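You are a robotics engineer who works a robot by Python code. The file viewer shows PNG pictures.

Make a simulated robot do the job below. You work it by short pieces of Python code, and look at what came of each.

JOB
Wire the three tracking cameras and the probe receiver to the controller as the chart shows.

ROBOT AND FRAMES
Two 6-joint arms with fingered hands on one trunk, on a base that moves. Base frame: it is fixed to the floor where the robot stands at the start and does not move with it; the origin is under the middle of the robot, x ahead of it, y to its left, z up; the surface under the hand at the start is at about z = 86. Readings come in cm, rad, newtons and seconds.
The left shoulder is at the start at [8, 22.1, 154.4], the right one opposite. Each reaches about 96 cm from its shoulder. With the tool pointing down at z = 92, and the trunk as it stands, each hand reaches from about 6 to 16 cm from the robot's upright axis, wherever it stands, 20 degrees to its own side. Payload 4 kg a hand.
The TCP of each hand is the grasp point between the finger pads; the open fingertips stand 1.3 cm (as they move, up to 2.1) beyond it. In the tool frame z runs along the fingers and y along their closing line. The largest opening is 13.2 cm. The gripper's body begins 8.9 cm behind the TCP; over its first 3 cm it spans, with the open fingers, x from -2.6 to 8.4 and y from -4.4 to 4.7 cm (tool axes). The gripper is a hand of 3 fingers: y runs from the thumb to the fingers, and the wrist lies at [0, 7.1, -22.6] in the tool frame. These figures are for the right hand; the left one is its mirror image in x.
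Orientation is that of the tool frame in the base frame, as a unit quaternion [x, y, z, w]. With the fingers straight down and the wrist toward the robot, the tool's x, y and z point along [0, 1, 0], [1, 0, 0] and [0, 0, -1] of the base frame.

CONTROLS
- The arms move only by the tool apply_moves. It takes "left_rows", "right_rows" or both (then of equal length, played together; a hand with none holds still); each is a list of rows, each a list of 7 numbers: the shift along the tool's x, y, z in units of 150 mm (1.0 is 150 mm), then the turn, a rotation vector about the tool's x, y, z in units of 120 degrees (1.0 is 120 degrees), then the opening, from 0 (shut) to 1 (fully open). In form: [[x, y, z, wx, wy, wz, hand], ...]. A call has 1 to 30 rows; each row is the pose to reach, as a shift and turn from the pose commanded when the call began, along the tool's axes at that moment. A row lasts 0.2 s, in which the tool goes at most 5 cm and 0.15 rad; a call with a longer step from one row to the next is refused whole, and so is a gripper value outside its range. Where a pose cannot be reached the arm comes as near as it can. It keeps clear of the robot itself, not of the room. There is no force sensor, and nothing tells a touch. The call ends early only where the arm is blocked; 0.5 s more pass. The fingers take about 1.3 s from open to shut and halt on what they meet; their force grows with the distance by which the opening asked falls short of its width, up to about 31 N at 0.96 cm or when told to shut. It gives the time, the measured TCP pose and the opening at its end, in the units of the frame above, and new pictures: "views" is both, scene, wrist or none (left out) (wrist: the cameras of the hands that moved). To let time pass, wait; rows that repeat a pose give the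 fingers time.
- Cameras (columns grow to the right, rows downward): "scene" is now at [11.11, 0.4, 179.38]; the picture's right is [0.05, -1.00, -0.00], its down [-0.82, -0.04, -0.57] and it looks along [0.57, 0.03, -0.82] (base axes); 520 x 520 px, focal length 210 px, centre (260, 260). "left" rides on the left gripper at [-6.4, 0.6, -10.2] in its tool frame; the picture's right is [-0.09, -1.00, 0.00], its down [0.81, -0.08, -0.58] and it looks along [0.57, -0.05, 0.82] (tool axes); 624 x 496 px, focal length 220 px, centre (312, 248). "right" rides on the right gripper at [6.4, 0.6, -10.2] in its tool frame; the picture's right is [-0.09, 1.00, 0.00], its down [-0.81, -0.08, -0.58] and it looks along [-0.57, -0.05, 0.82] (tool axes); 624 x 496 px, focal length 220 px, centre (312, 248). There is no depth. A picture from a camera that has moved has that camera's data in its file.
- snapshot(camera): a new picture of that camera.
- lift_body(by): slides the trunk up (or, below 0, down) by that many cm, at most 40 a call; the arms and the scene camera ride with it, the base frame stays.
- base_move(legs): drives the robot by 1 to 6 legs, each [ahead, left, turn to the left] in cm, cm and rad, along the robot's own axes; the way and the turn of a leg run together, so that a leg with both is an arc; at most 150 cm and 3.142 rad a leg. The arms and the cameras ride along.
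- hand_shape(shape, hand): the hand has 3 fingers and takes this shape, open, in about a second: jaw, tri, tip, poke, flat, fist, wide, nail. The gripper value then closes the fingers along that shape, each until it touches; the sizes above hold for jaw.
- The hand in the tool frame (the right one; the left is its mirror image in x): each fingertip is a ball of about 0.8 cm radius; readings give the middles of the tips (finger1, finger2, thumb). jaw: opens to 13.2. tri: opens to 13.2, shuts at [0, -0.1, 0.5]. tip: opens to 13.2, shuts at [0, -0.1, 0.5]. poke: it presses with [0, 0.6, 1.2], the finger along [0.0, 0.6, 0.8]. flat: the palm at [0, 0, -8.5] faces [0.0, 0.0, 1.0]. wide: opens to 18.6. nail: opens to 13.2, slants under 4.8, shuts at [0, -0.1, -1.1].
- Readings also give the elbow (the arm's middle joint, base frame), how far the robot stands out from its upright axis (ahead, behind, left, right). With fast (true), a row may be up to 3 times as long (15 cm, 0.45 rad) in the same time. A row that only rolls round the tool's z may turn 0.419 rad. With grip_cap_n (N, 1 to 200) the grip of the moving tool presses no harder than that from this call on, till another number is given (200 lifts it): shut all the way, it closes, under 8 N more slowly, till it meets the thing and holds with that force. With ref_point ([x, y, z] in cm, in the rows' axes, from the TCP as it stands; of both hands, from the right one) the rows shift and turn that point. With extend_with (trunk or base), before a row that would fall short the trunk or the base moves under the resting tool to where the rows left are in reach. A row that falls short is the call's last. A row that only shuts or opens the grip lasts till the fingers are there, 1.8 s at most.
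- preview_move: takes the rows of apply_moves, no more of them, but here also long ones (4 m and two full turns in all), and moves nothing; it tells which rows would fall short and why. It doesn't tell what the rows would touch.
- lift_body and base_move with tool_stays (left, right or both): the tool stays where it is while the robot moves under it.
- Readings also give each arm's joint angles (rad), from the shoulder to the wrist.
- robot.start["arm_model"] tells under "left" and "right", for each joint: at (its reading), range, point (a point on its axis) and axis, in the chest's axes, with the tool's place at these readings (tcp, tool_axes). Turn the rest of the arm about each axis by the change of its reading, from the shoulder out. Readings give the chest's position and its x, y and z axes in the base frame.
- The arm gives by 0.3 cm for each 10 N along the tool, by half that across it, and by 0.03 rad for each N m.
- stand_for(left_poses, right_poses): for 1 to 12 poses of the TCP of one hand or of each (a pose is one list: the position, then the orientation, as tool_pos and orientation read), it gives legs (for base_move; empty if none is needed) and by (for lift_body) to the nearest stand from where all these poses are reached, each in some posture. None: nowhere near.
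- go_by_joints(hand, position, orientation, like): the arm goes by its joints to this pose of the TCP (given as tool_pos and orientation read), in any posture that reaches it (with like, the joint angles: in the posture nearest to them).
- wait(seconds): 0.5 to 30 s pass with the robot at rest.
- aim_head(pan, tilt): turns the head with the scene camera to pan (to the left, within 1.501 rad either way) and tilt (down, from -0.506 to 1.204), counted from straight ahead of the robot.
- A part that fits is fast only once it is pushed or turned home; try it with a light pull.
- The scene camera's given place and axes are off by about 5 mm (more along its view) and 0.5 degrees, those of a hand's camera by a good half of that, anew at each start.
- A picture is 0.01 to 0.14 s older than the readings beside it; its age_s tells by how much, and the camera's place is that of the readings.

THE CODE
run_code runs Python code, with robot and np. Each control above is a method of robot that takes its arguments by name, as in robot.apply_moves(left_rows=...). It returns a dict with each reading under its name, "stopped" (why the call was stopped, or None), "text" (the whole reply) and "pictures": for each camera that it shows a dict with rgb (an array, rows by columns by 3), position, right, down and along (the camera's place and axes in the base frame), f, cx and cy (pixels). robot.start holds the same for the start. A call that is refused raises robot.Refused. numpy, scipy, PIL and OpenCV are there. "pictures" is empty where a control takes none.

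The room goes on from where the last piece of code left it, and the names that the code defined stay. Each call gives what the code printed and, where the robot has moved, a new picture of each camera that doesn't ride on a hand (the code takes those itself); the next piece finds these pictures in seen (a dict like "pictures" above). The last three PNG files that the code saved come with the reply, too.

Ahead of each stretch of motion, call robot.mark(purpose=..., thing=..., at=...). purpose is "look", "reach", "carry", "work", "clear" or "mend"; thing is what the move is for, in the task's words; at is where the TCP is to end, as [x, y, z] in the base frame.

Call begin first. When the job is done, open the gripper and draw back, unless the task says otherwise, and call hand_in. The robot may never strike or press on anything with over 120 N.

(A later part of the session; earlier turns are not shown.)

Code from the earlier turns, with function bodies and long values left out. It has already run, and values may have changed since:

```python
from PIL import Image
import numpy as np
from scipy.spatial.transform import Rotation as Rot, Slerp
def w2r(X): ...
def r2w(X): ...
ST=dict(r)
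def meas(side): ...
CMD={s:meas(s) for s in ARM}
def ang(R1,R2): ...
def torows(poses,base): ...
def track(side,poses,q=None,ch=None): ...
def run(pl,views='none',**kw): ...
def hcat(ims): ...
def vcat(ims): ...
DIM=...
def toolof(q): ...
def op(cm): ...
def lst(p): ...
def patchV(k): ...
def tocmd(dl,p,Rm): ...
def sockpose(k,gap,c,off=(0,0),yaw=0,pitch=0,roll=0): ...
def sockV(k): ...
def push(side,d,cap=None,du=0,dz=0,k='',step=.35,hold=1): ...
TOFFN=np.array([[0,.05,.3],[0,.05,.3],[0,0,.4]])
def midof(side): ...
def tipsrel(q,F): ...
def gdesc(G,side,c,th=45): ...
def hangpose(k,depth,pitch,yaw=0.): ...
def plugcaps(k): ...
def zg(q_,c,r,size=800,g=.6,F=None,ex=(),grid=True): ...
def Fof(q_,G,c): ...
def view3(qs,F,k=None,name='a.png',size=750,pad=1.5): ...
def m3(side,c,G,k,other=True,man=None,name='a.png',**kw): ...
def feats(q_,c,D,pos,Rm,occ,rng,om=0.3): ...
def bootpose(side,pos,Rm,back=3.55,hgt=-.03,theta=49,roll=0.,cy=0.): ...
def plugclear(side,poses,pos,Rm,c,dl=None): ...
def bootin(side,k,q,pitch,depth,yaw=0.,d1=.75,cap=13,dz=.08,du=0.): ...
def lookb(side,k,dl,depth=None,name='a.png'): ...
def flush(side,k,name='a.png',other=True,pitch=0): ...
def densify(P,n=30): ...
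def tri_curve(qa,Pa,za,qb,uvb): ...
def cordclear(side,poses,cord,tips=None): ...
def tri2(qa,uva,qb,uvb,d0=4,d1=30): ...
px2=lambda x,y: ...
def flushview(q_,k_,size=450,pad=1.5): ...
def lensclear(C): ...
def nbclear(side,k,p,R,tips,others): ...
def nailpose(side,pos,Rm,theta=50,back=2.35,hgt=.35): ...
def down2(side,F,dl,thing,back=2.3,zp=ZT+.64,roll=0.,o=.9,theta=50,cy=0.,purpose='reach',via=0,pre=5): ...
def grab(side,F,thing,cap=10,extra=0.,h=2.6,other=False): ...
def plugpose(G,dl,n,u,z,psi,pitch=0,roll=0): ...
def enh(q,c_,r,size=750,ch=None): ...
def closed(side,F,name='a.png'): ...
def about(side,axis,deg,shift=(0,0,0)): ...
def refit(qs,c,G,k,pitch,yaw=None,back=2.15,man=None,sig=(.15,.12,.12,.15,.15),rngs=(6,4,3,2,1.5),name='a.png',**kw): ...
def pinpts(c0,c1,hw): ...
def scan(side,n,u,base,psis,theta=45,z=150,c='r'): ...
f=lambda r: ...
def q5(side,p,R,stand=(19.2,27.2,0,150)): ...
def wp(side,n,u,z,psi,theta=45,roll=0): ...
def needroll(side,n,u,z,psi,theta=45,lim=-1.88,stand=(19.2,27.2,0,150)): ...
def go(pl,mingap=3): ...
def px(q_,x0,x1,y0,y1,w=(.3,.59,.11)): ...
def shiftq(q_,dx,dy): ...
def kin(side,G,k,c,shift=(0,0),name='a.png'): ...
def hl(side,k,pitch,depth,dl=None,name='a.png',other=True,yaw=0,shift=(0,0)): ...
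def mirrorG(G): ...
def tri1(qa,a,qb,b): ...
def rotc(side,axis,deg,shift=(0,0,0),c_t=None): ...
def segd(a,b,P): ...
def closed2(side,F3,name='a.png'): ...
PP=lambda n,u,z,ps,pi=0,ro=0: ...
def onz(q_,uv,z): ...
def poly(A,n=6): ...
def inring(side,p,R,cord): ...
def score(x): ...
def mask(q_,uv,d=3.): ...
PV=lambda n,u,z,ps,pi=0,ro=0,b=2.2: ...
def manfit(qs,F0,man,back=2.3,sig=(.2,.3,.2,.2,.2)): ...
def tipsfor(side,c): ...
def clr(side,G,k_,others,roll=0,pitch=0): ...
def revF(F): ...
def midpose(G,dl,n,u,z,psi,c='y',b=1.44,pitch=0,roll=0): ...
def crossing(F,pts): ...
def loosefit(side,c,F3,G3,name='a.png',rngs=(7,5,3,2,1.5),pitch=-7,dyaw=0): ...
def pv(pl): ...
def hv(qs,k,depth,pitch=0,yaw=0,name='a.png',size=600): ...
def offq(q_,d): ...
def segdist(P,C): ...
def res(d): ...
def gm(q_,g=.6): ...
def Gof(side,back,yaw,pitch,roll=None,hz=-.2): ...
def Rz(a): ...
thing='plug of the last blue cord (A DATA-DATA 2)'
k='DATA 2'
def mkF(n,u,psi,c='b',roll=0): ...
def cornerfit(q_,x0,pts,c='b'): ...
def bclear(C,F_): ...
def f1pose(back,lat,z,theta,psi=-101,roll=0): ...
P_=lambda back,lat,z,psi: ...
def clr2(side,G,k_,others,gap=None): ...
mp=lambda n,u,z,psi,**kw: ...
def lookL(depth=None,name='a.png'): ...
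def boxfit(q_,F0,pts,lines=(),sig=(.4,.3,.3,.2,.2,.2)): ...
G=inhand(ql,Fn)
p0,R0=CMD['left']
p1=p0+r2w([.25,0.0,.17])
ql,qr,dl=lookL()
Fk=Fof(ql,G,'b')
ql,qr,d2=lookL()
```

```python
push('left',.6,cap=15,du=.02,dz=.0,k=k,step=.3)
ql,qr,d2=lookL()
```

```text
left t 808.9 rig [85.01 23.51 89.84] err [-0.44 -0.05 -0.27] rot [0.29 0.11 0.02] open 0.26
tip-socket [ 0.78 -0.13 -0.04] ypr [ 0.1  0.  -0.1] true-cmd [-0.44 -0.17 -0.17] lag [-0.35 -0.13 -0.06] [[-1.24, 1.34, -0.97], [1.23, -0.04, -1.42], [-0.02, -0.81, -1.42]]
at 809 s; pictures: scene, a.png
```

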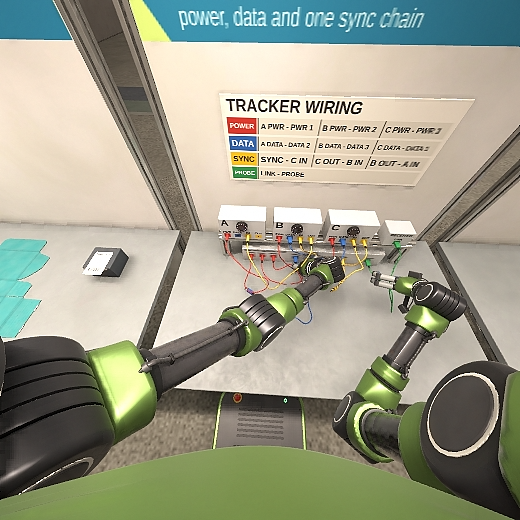

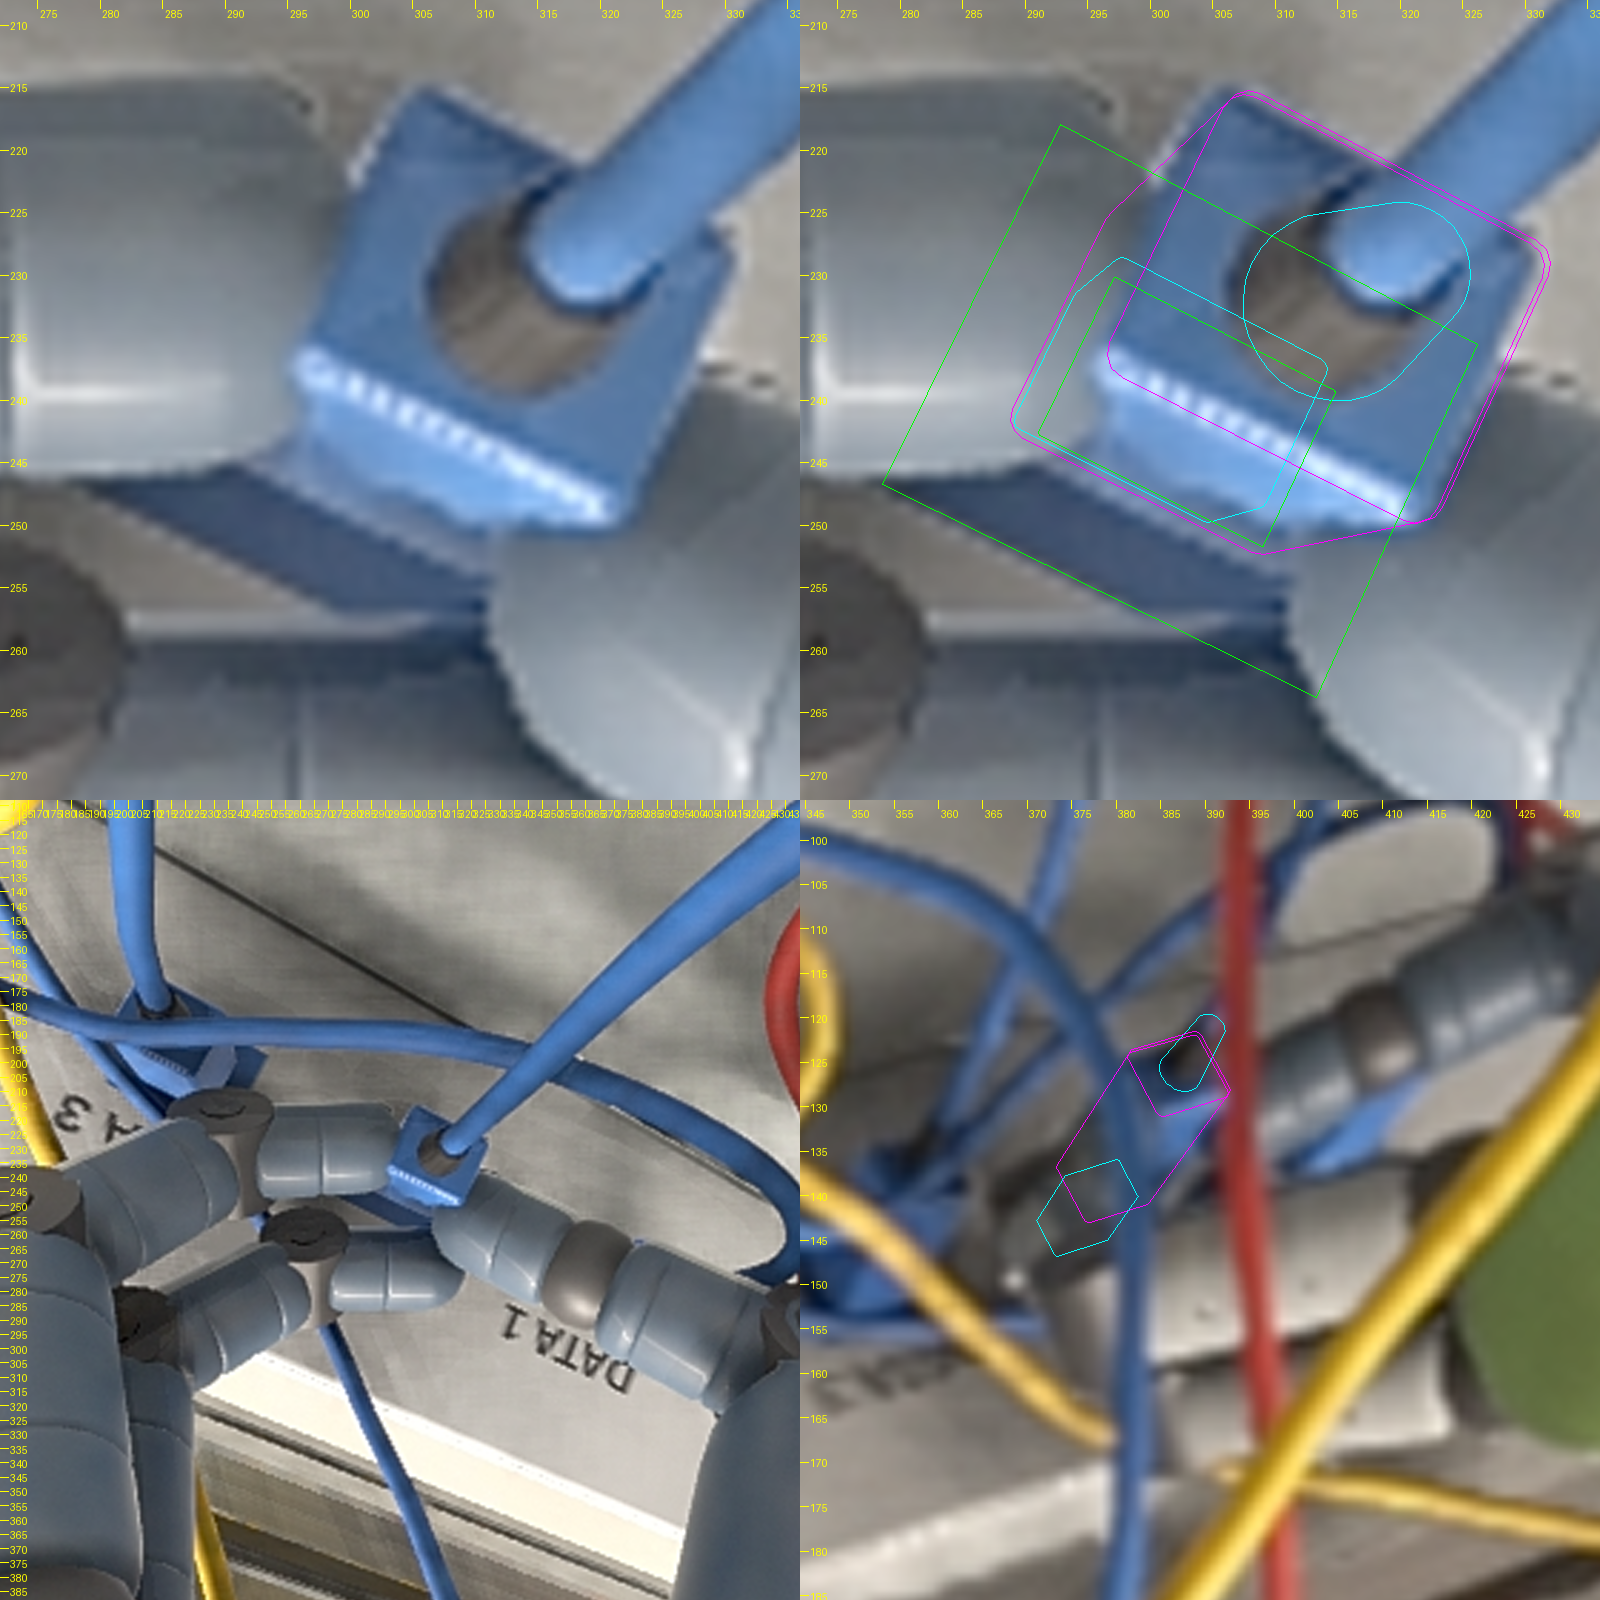

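```python
pos,Rm=sockpose(k,-.78,'b'); Fi=dict(pos=pos,R=Rm,D=DIM['b'],c='b')
print(tipsrel(ql,Fi).round(2).tolist())
print(gdesc(G,'left','b'))
```

```text
[[-1.93, -1.52, 0.28], [-0.97, 0.75, 1.75], [-1.84, 1.01, 0.55]]
('front face from pinch', array([ 1.84,  0.11, -0.46]), 'yaw,pitch,roll', array([ 7.4, -4. ,  3.7]))
at 809 s; pictures: none, as the robot has not moved
```

```python
print(TOFFN)
tp,tR=toolof(ql)
print('now',nbclear('left',k,tp,tR,np.array(ST['left_fingertips']),['DATA 1','DATA 3']))
pos,Rm=sockpose(k,-1.29,'b')
bt=np.array([[-1.24,1.0,-1.05],[1.23,-.04,-1.42],[-.02,-.6,-1.45]])
for th in (41,45,49,53):
  for roll in (0,-4,4):
    p_,R_=bootpose('left',pos,Rm,3.55,-.03,th,roll)
    print(th,roll,'turn',np.degrees(ang(R_,tR)).round(1),w2r(p_-tp).round(2),nbclear('left',k,p_,R_,bt,['DATA 1','DATA 3']))
print('tool axes in plug frame',(Rm.T@tR).round(2))
```

```text
[[0.   0.05 0.3 ]
 [0.   0.05 0.3 ]
 [0.   0.   0.4 ]]
now ({'DATA 1': [0.65, 0.34], 'DATA 3': [0.37, 1.42]}, 'panel', 0.62, 'lens', 11.61)
41 0 turn 17.2 [-1.27  0.21 -0.47] ({'DATA 1': [2.12, 1.37], 'DATA 3': [0.57, 1.4]}, 'panel', 1.21, 'lens', 11.55)
41 -4 turn 18.3 [-1.27  0.19 -0.49] ({'DATA 1': [2.05, 1.17], 'DATA 3': [0.76, 1.57]}, 'panel', 1.21, 'lens', 11.16)
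41 4 turn 17.0 [-1.27  0.23 -0.44] ({'DATA 1': [2.21, 1.57], 'DATA 3': [0.39, 1.2]}, 'panel', 1.21, 'lens', 11.97)
45 0 turn 15.6 [-1.26  0.21 -0.4 ] ({'DATA 1': [2.12, 1.23], 'DATA 3': [0.6, 1.38]}, 'panel', 1.39, 'lens', 11.94)
45 -4 turn 17.0 [-1.26  0.2  -0.43] ({'DATA 1': [2.06, 1.02], 'DATA 3': [0.79, 1.56]}, 'panel', 1.39, 'lens', 11.56)
45 4 turn 15.3 [-1.26  0.22 -0.38] ({'DATA 1': [2.19, 1.45], 'DATA 3': [0.42, 1.17]}, 'panel', 1.39, 'lens', 12.34)
49 0 turn 15.0 [-1.25  0.21 -0.34] ({'DATA 1': [2.12, 1.08], 'DATA 3': [0.64, 1.36]}, 'panel', 1.58, 'lens', 12.36)
49 -4 turn 16.5 [-1.25  0.2  -0.37] ({'DATA 1': [2.08, 0.88], 'DATA 3': [0.83, 1.54]}, 'panel', 1.58, 'lens', 12.01)
49 4 turn 14.4 [-1.25  0.22 -0.32] ({'DATA 1': [2.18, 1.28], 'DATA 3': [0.46, 1.14]}, 'panel', 1.58, 'lens', 12.75)
53 0 turn 15.4 [-1.24  0.21 -0.28] ({'DATA 1': [2.12, 0.92], 'DATA 3': [0.67, 1.34]}, 'panel', 1.78, 'lens', 12.81)
53 -4 turn 16.9 [-1.24  0.21 -0.31] ({'DATA 1': [2.09, 0.7], 'DATA 3': [0.87, 1.53]}, 'panel', 1.78, 'lens', 12.48)
53 4 turn 14.7 [-1.24  0.22 -0.25] ({'DATA 1': [2.17, 1.11], 'DATA 3': [0.49, 1.11]}, 'panel', 1.78, 'lens', 13.18)
tool axes in plug frame [[ 0.63  0.18  0.75]
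 [ 0.39 -0.92 -0.1 ]
 [ 0.67  0.35 -0.65]]
at 809 s; pictures: none, as the robot has not moved
```

```python
pos,Rm=sockpose(k,-.78,'b')
pb,Rb=tocmd(dl,*bootpose('left',pos,Rm,3.6,-.03,48,0))
p0,R0=CMD['left']
robot.mark(purpose='reach',thing=thing+': grip by its boot to press it home',at=lst(pb))
from scipy.spatial.transform import Slerp
sl=Slerp([0,1],Rot.from_matrix([R0,Rb]))
p1=p0+r2w([-.35,0,0])
rows=[(p1,R0,op(1.5))]*2+[(p1+(pb-p1)*t,sl(t).as_matrix(),op(1.5)) for t in (.33,.67,1)]
print(w2r(pb-p0).round(2))
print(robot.preview_move(left_rows=torows(rows,CMD['left']))['text'][:200])
run({'left':rows})
ql,qr,d2=lookL(.78)
```

```text
[-2.15  0.08 -0.42]
every row is in reach
left fingertips at the last pose, as now bent (base frame): [[85.3, 0.8, 90.1], [86.3, 3.1, 91.3], [85.3, 3.3, 90.2]]
left t 810.9 rig [83.29 23.52 89.73] err [ 0.   -0.13  0.04] rot [ 0.26 -0.08  0.04] open 1.6
tip-socket [-0.94  0.64 -0.41] ypr [14.6 -1.7 -3.4] true-cmd [-0.02 -0.02 -0.07] lag [0.08 0.02 0.04] [[-1.23, 1.55, -1.07], [1.19, 1.57, -1.15], [0.05, -1.71, -1.21]]
tips rel [[-3.19, -1.65, 0.24], [-1.97, -0.29, 1.83], [-3.92, 1.78, -0.25]]
at 811 s; pictures: scene, a.png
```

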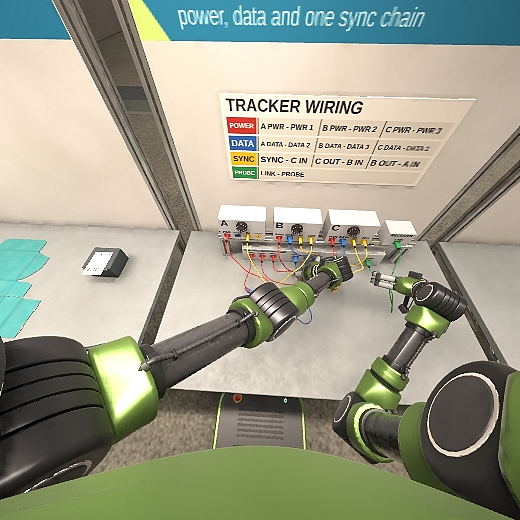

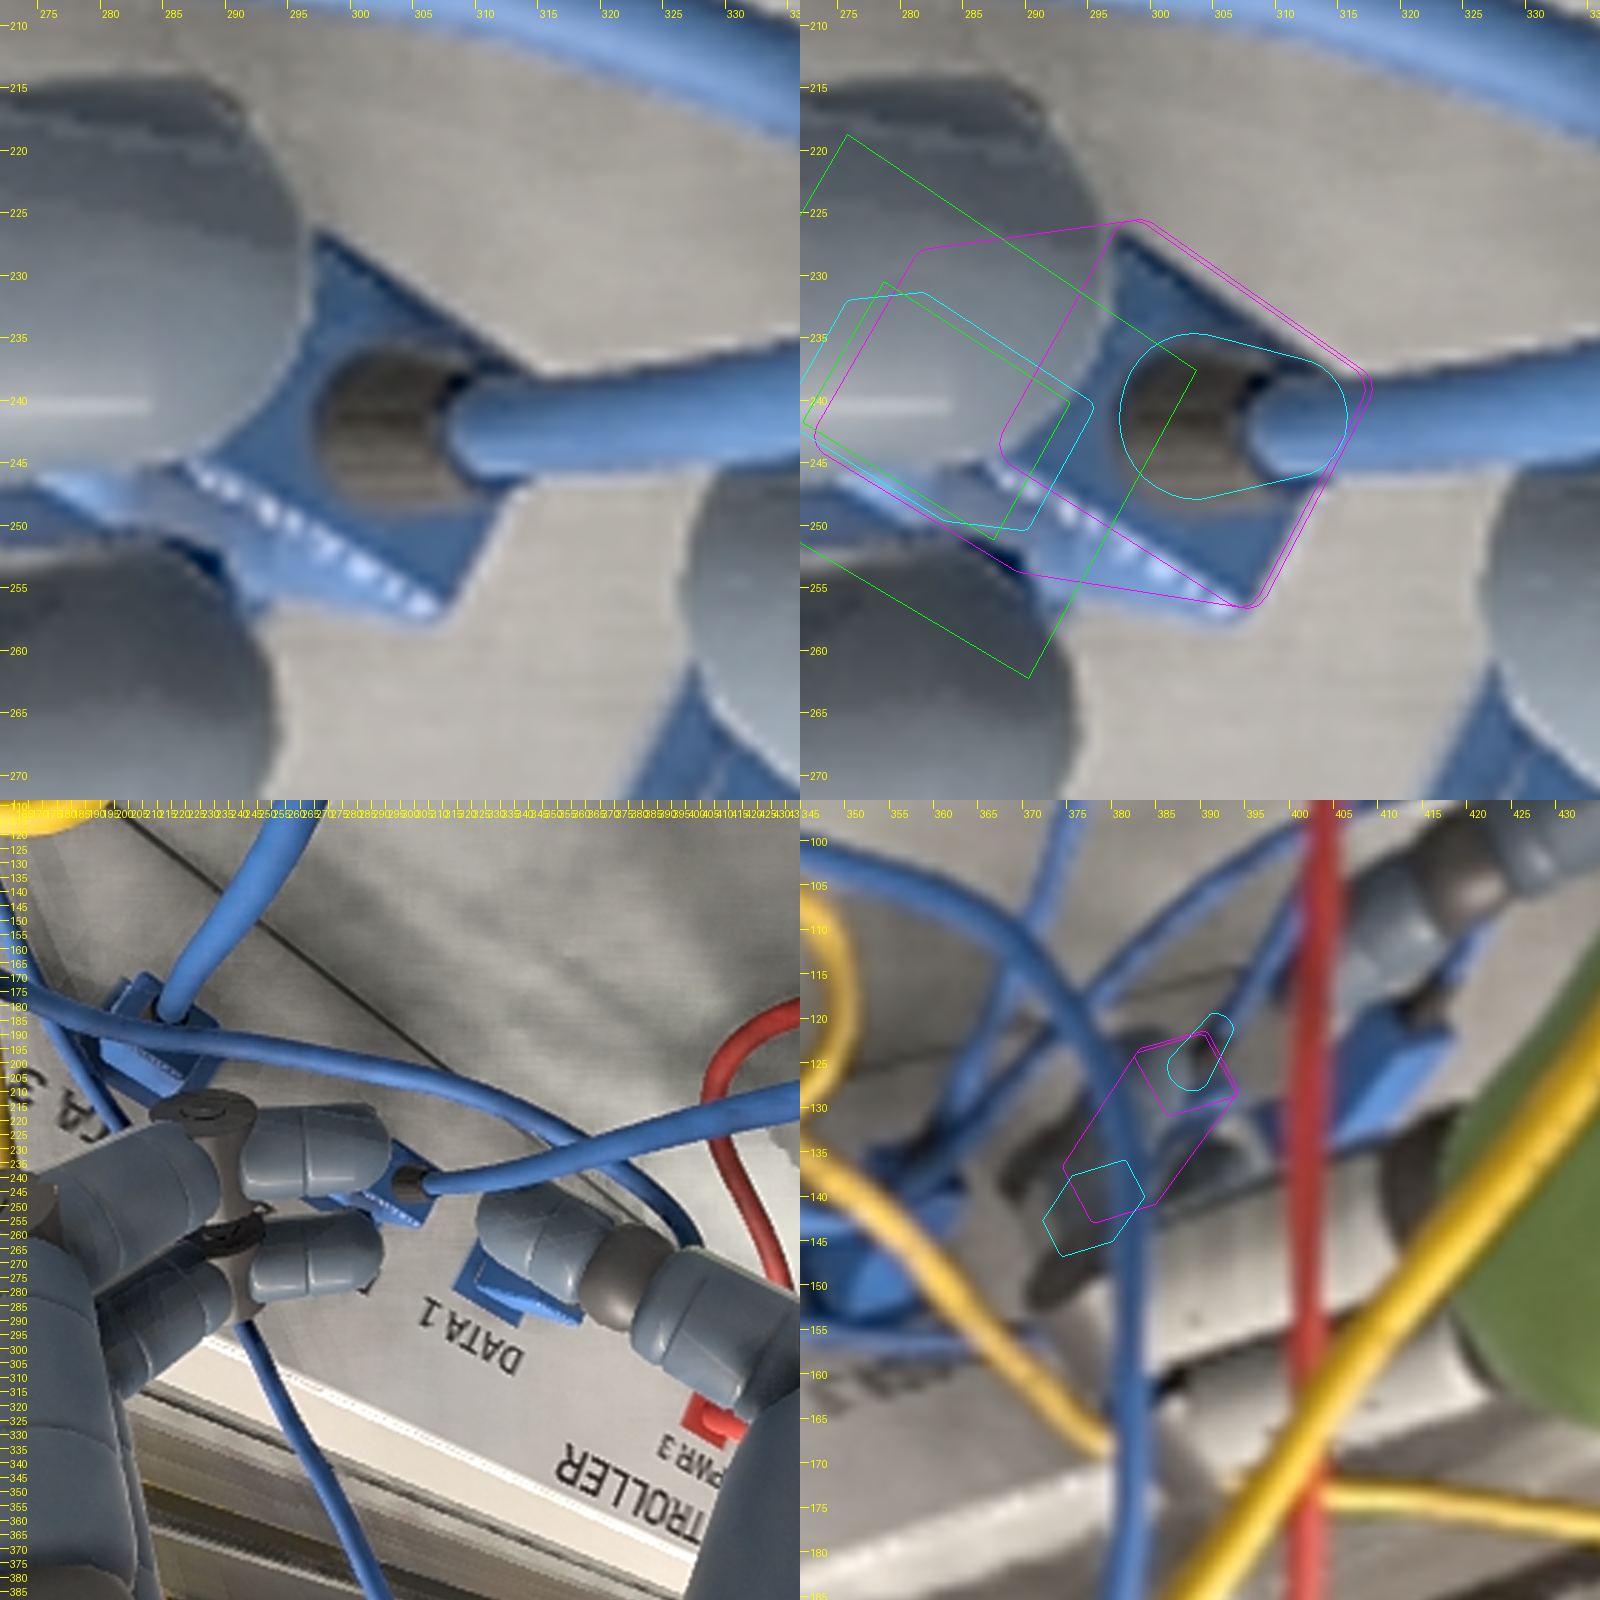

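```python
p0,R0=CMD['left']
robot.mark(purpose='work',thing='plug into DATA 2: press home',at=lst(p0+r2w([.8,0,.05])))
run({'left':[(p0,R0,0.)]},grip_cap_n=13); print(ST['left_fingertips'])
push('left',.8,dz=.06,k=k,step=.27)
ql,qr,d2=lookL(1.29)
```

```text
left t 812.2 rig [83.23 23.59 89.83] err [-0.06 -0.06  0.14] rot [ 0.3  -0.22  0.08] open 0.01
[[-1.25, 0.79, -1.09], [1.17, 0.38, -1.1], [0.03, -0.93, -1.17]]
left t 813.9 rig [83.42 23.57 89.61] err [-0.67 -0.07 -0.14] rot [ 0.37  0.19 -0.18] open 0.01
tip-socket [-0.73  0.57 -0.4 ] ypr [14.3 -2.  -3.2] true-cmd [-0.6  -0.09 -0.12] lag [-0.5  -0.05 -0.01] [[-1.17, 0.62, -1.09], [1.14, 0.05, -1.41], [0.01, -0.65, -1.24]]
tips rel [[-3.85, -0.92, -0.06], [-3.1, 0.84, 1.38], [-3.81, 0.83, 0.19]]
at 814 s; pictures: scene, a.png
```

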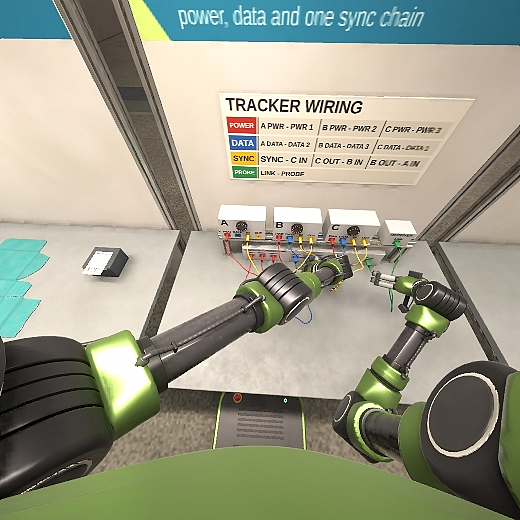

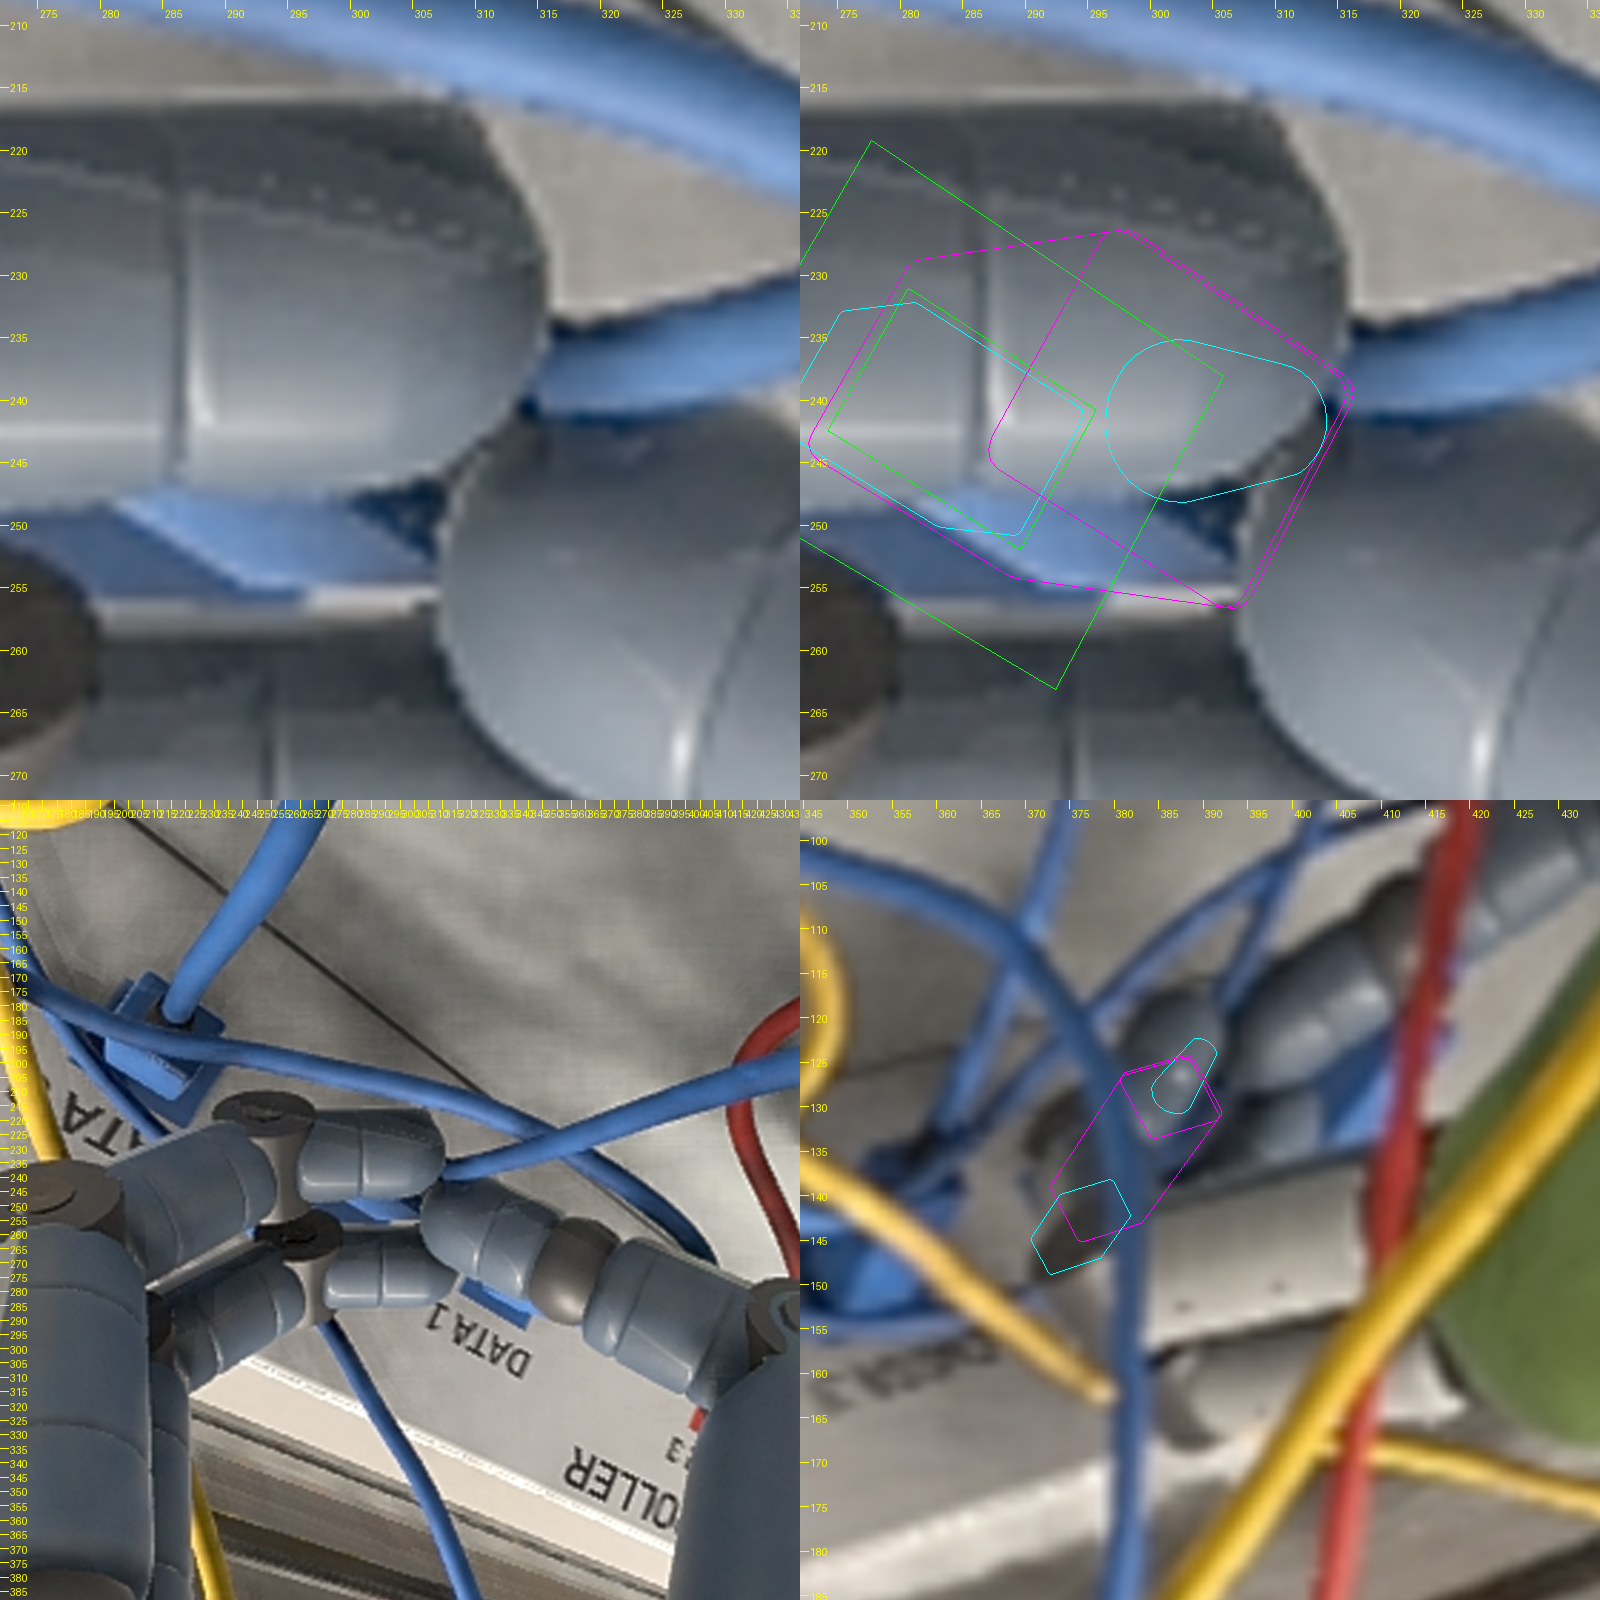

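```python
ims=[]
for dpt,pt in ((.9,0),(.9,3),(1.29,0)):
    hp,hR=hangpose(k,dpt,pt,0); Fk=dict(pos=hp,R=hR,D=DIM['b'],c='b')
    ims.append(zg(ql,np.array([294,250]),18,560,g=.6,F=Fk))
vcat([hcat(ims),Image.fromarray(ql['rgb']).resize((1248,992))]).save('a.png')
print({kk:ST[kk] for kk in ST if kk.startswith('left')})
```

```text
{'left_tool_pos': [86.66, 2.24, 89.61], 'left_orientation': [0.897, 0.173, 0.378, 0.149], 'left_opening': 0.01, 'left_shape': 'nail', 'left_fingertips': [[-1.17, 0.62, -1.09], [1.14, 0.05, -1.41], [0.01, -0.65, -1.24]], 'left_joint angles': [-0.822, 1.009, 0.0, 0.101, -0.66, -1.412, 0.337], 'left_elbow': [57.44, 24.66, 126.09], "left joints allow a turn about the tool's z of": [0.0, -0.175]}
at 814 s; pictures: a.png
```

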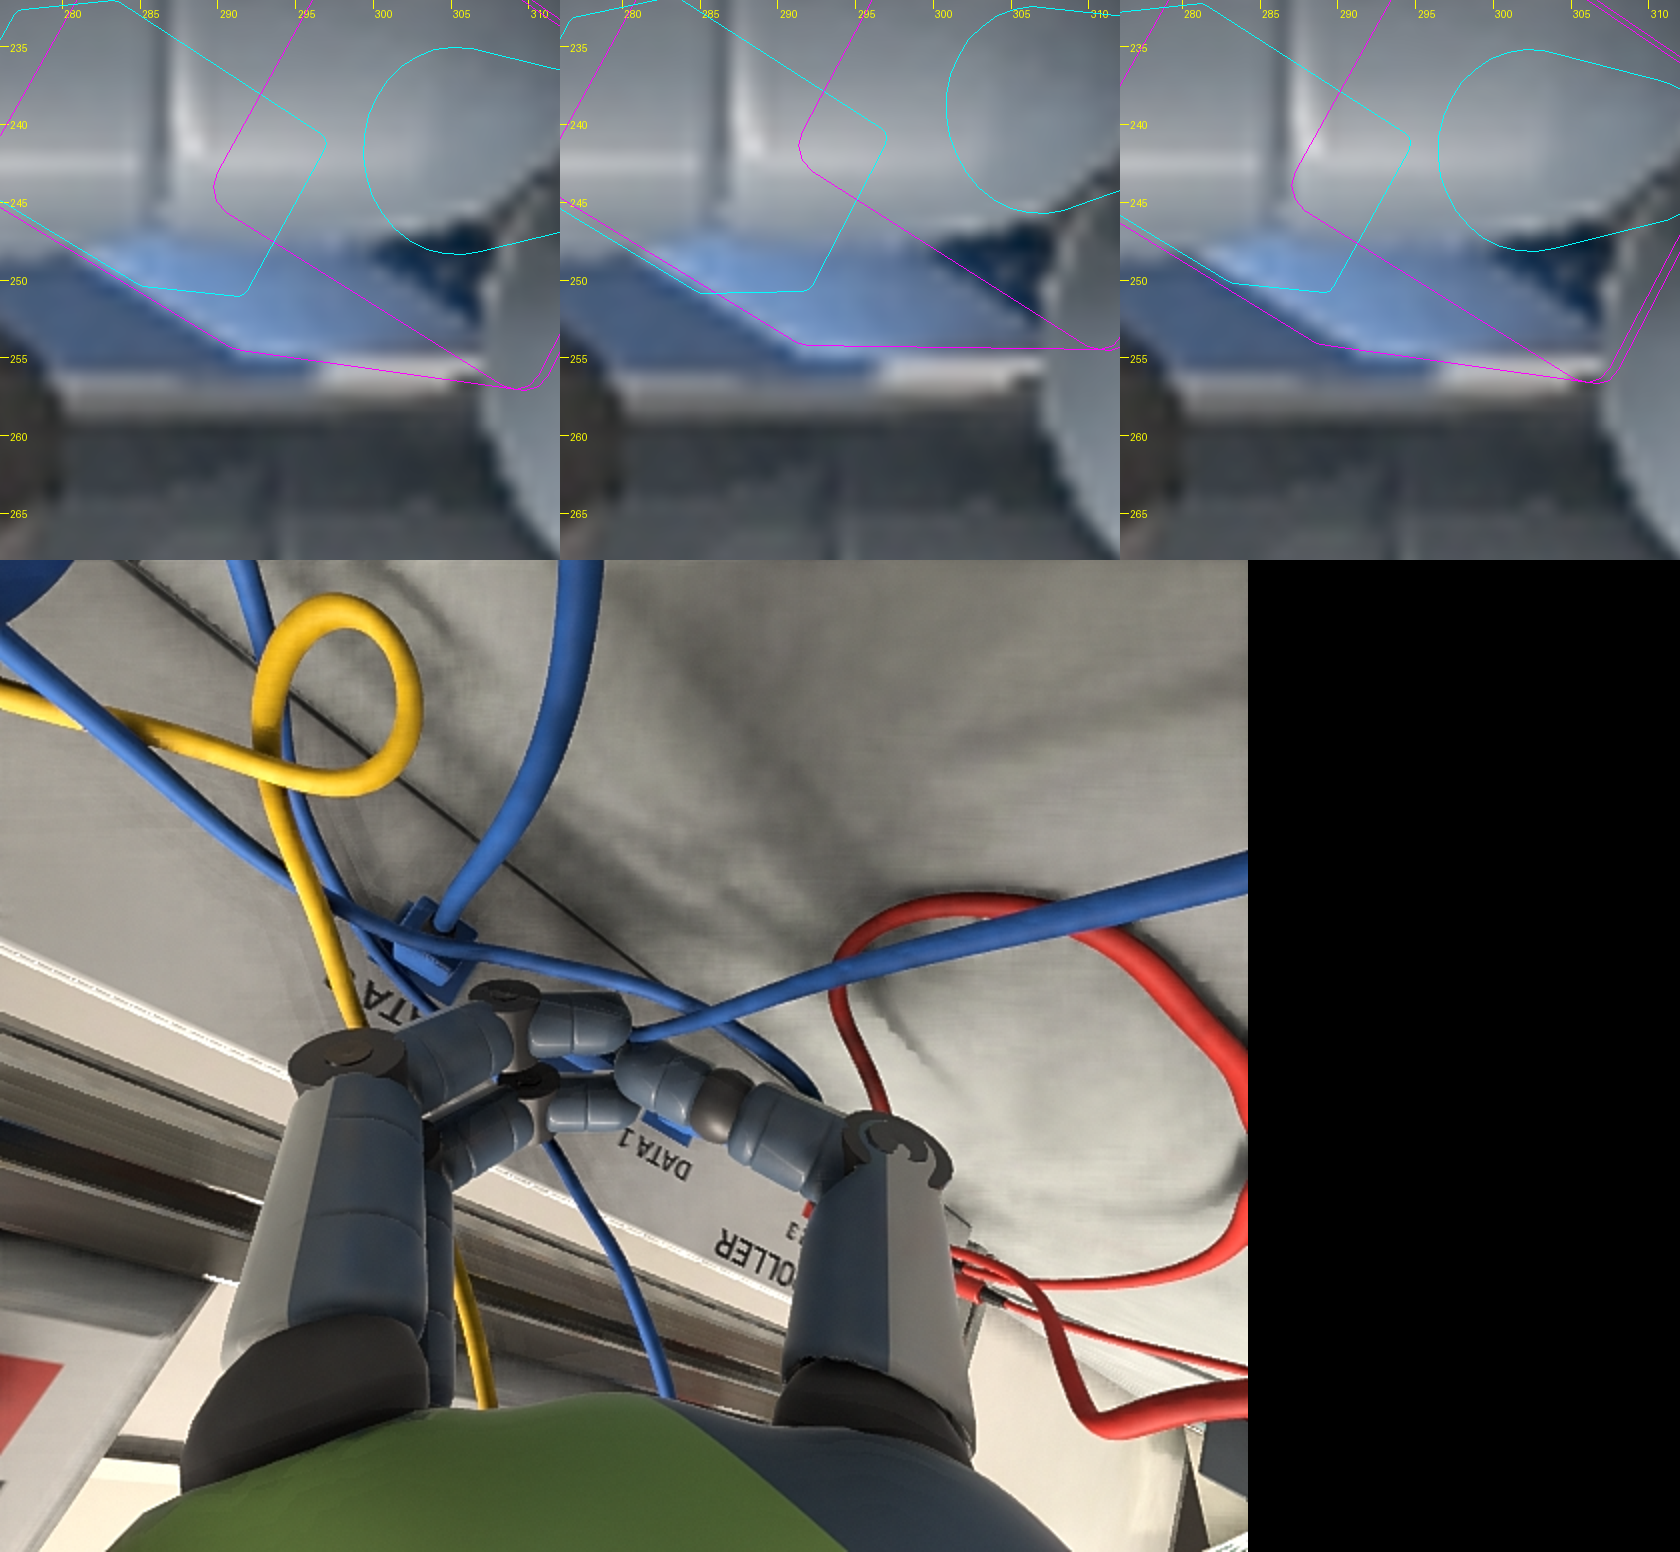

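```python
print(ST['chest position'],ST['robot x, y, heading'])
p0,R0=CMD['left']; pm,Rmm=meas('left'); print(w2r(p0).round(2),w2r(pm).round(2))
def swing(p,R,deg,side='left',ax=(0,0,1)):
    c=p+R@midof(side); Q=Rot.from_rotvec(np.radians(deg)*np.array(ax,float)).as_matrix(); R2=Q@R; return c-R2@midof(side),R2
for dg in (0,-3,-5,-7,-10):
    p_,R_=swing(p0+r2w([.4,0,.1]),R0,dg)
    print(dg,[None if q is None else q.round(2) for q in track('left',[(p_,R_,0.)])], robot.preview_move(left_rows=torows([(p_,R_,0.)],CMD['left']))['text'][:90].replace('\n',' '))
```

```text
[28.2, 34.27, 142.97] [28.03, 34.53, -0.241]
[84.09 23.65 89.75] [83.42 23.57 89.61]
0 [None] left hand would fall short: row 1 (row 1: the arm is stretched; short by 0.4 cm and 0.0 ra
-3 [array([-0.8 ,  0.86,  0.  ,  0.42, -0.66, -1.5 ,  0.19])] every row is in reach left fingertips at the last pose, as now bent (base frame): [[86.2, 
-5 [array([-0.8 ,  0.81,  0.  ,  0.51, -0.67, -1.51,  0.13])] every row is in reach left fingertips at the last pose, as now bent (base frame): [[86.2, 
-7 [array([-0.8 ,  0.78,  0.  ,  0.58, -0.67, -1.51,  0.08])] every row is in reach left fingertips at the last pose, as now bent (base frame): [[86.1, 
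-10 [array([-0.79,  0.73,  0.  ,  0.66, -0.68, -1.51,  0.01])] every row is in reach left fingertips at the last pose, as now bent (base frame): [[86.1,
at 814 s; pictures: scene
```

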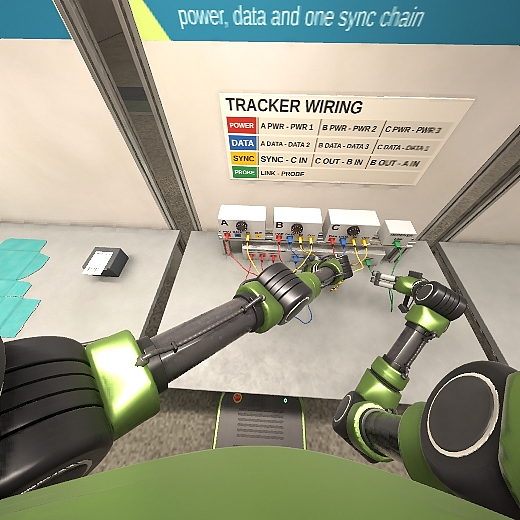

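```python
p0,R0=CMD['left']
rows=[]
for dg,dn,dz in ((-2,-.5,.03),(-4,-.45,.08),(-6,-.35,.1),(-6,-.1,.1),(-6,.15,.1),(-6,.15,.1)):
    p_,R_=swing(p0+r2w([dn,0,dz]),R0,dg); rows.append((p_,R_,0.))
robot.mark(purpose='work',thing='plug into DATA 2: press home',at=lst(rows[-1][0]))
run({'left':rows})
print(ST['left_joint angles'])
ql,qr,d2=lookL(1.29)
```

```text
left t 815.5 rig [83.69 23.52 89.9 ] err [-0.58 -0.03  0.05] rot [0.3  0.13 0.19] open 0.01
[-0.812, 0.764, 0.0, 0.595, -0.674, -1.538, 0.105]
tip-socket [-0.34  0.53 -0.17] ypr [10.  -2.  -3.1] true-cmd [-0.41  0.14  0.01] lag [-0.31  0.17  0.12] [[-1.19, 0.72, -1.02], [1.24, 0.12, -1.25], [0.01, -0.65, -1.24]]
tips rel [[-3.49, -0.82, 0.15], [-2.48, 0.97, 1.6], [-3.39, 1.02, 0.43]]
at 815 s; pictures: scene, a.png
```

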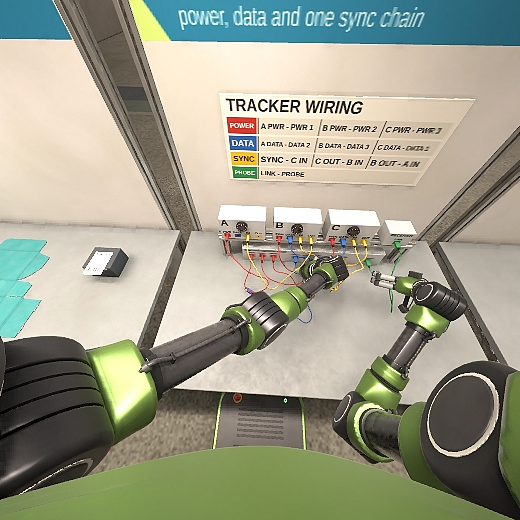

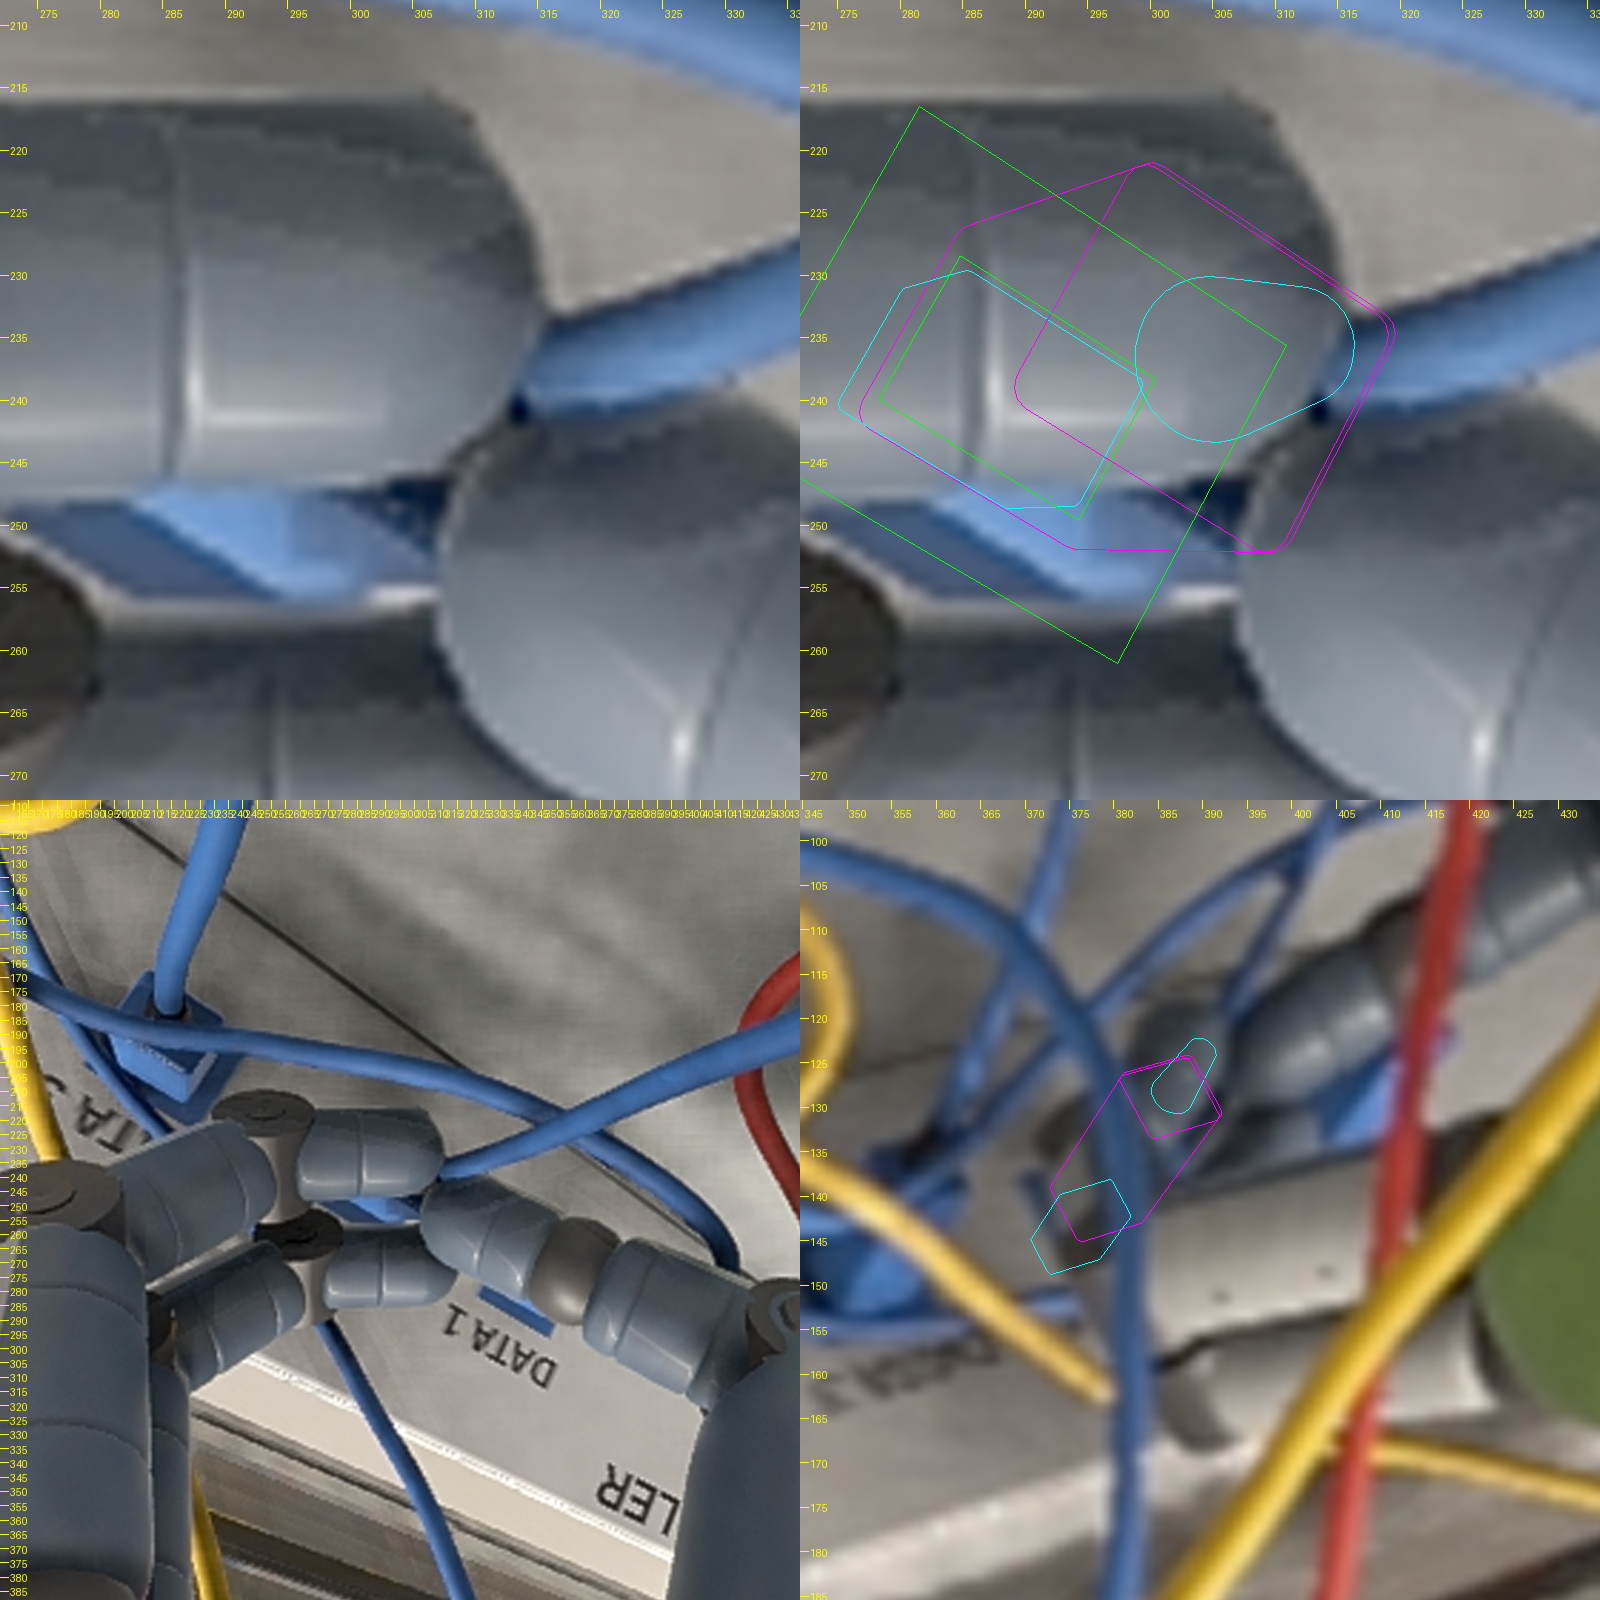

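```python
push('left',.25,k=k,dz=-.05)
ql,qr,d2=lookL(1.29)
pos,Rm=sockpose(k,-1.29,'b'); Fk=dict(pos=pos,R=Rm,D=DIM['b'],c='b')
hcat([zg(ql,np.array([290,250]),20,800,g=.6),zg(ql,np.array([290,250]),20,800,g=.6,F=Fk,ex=[patchV(k)])]).save('a.png')
```

```text
left t 816.0 rig [83.91 23.57 89.68] err [-0.62  0.02 -0.12] rot [0.3  0.13 0.19] open 0.01
tip-socket [-0.23  0.47 -0.33] ypr [ 8.5 -1.9 -3.4] true-cmd [-0.55  0.13 -0.1 ] lag [-0.46  0.17  0.01] [[-1.15, 0.58, -0.98], [1.24, 0.12, -1.25], [0.01, -0.65, -1.24]]
tips rel [[-3.42, -0.66, -0.07], [-2.38, 0.98, 1.43], [-3.28, 1.04, 0.25]]
at 816 s; pictures: scene, a.png
```

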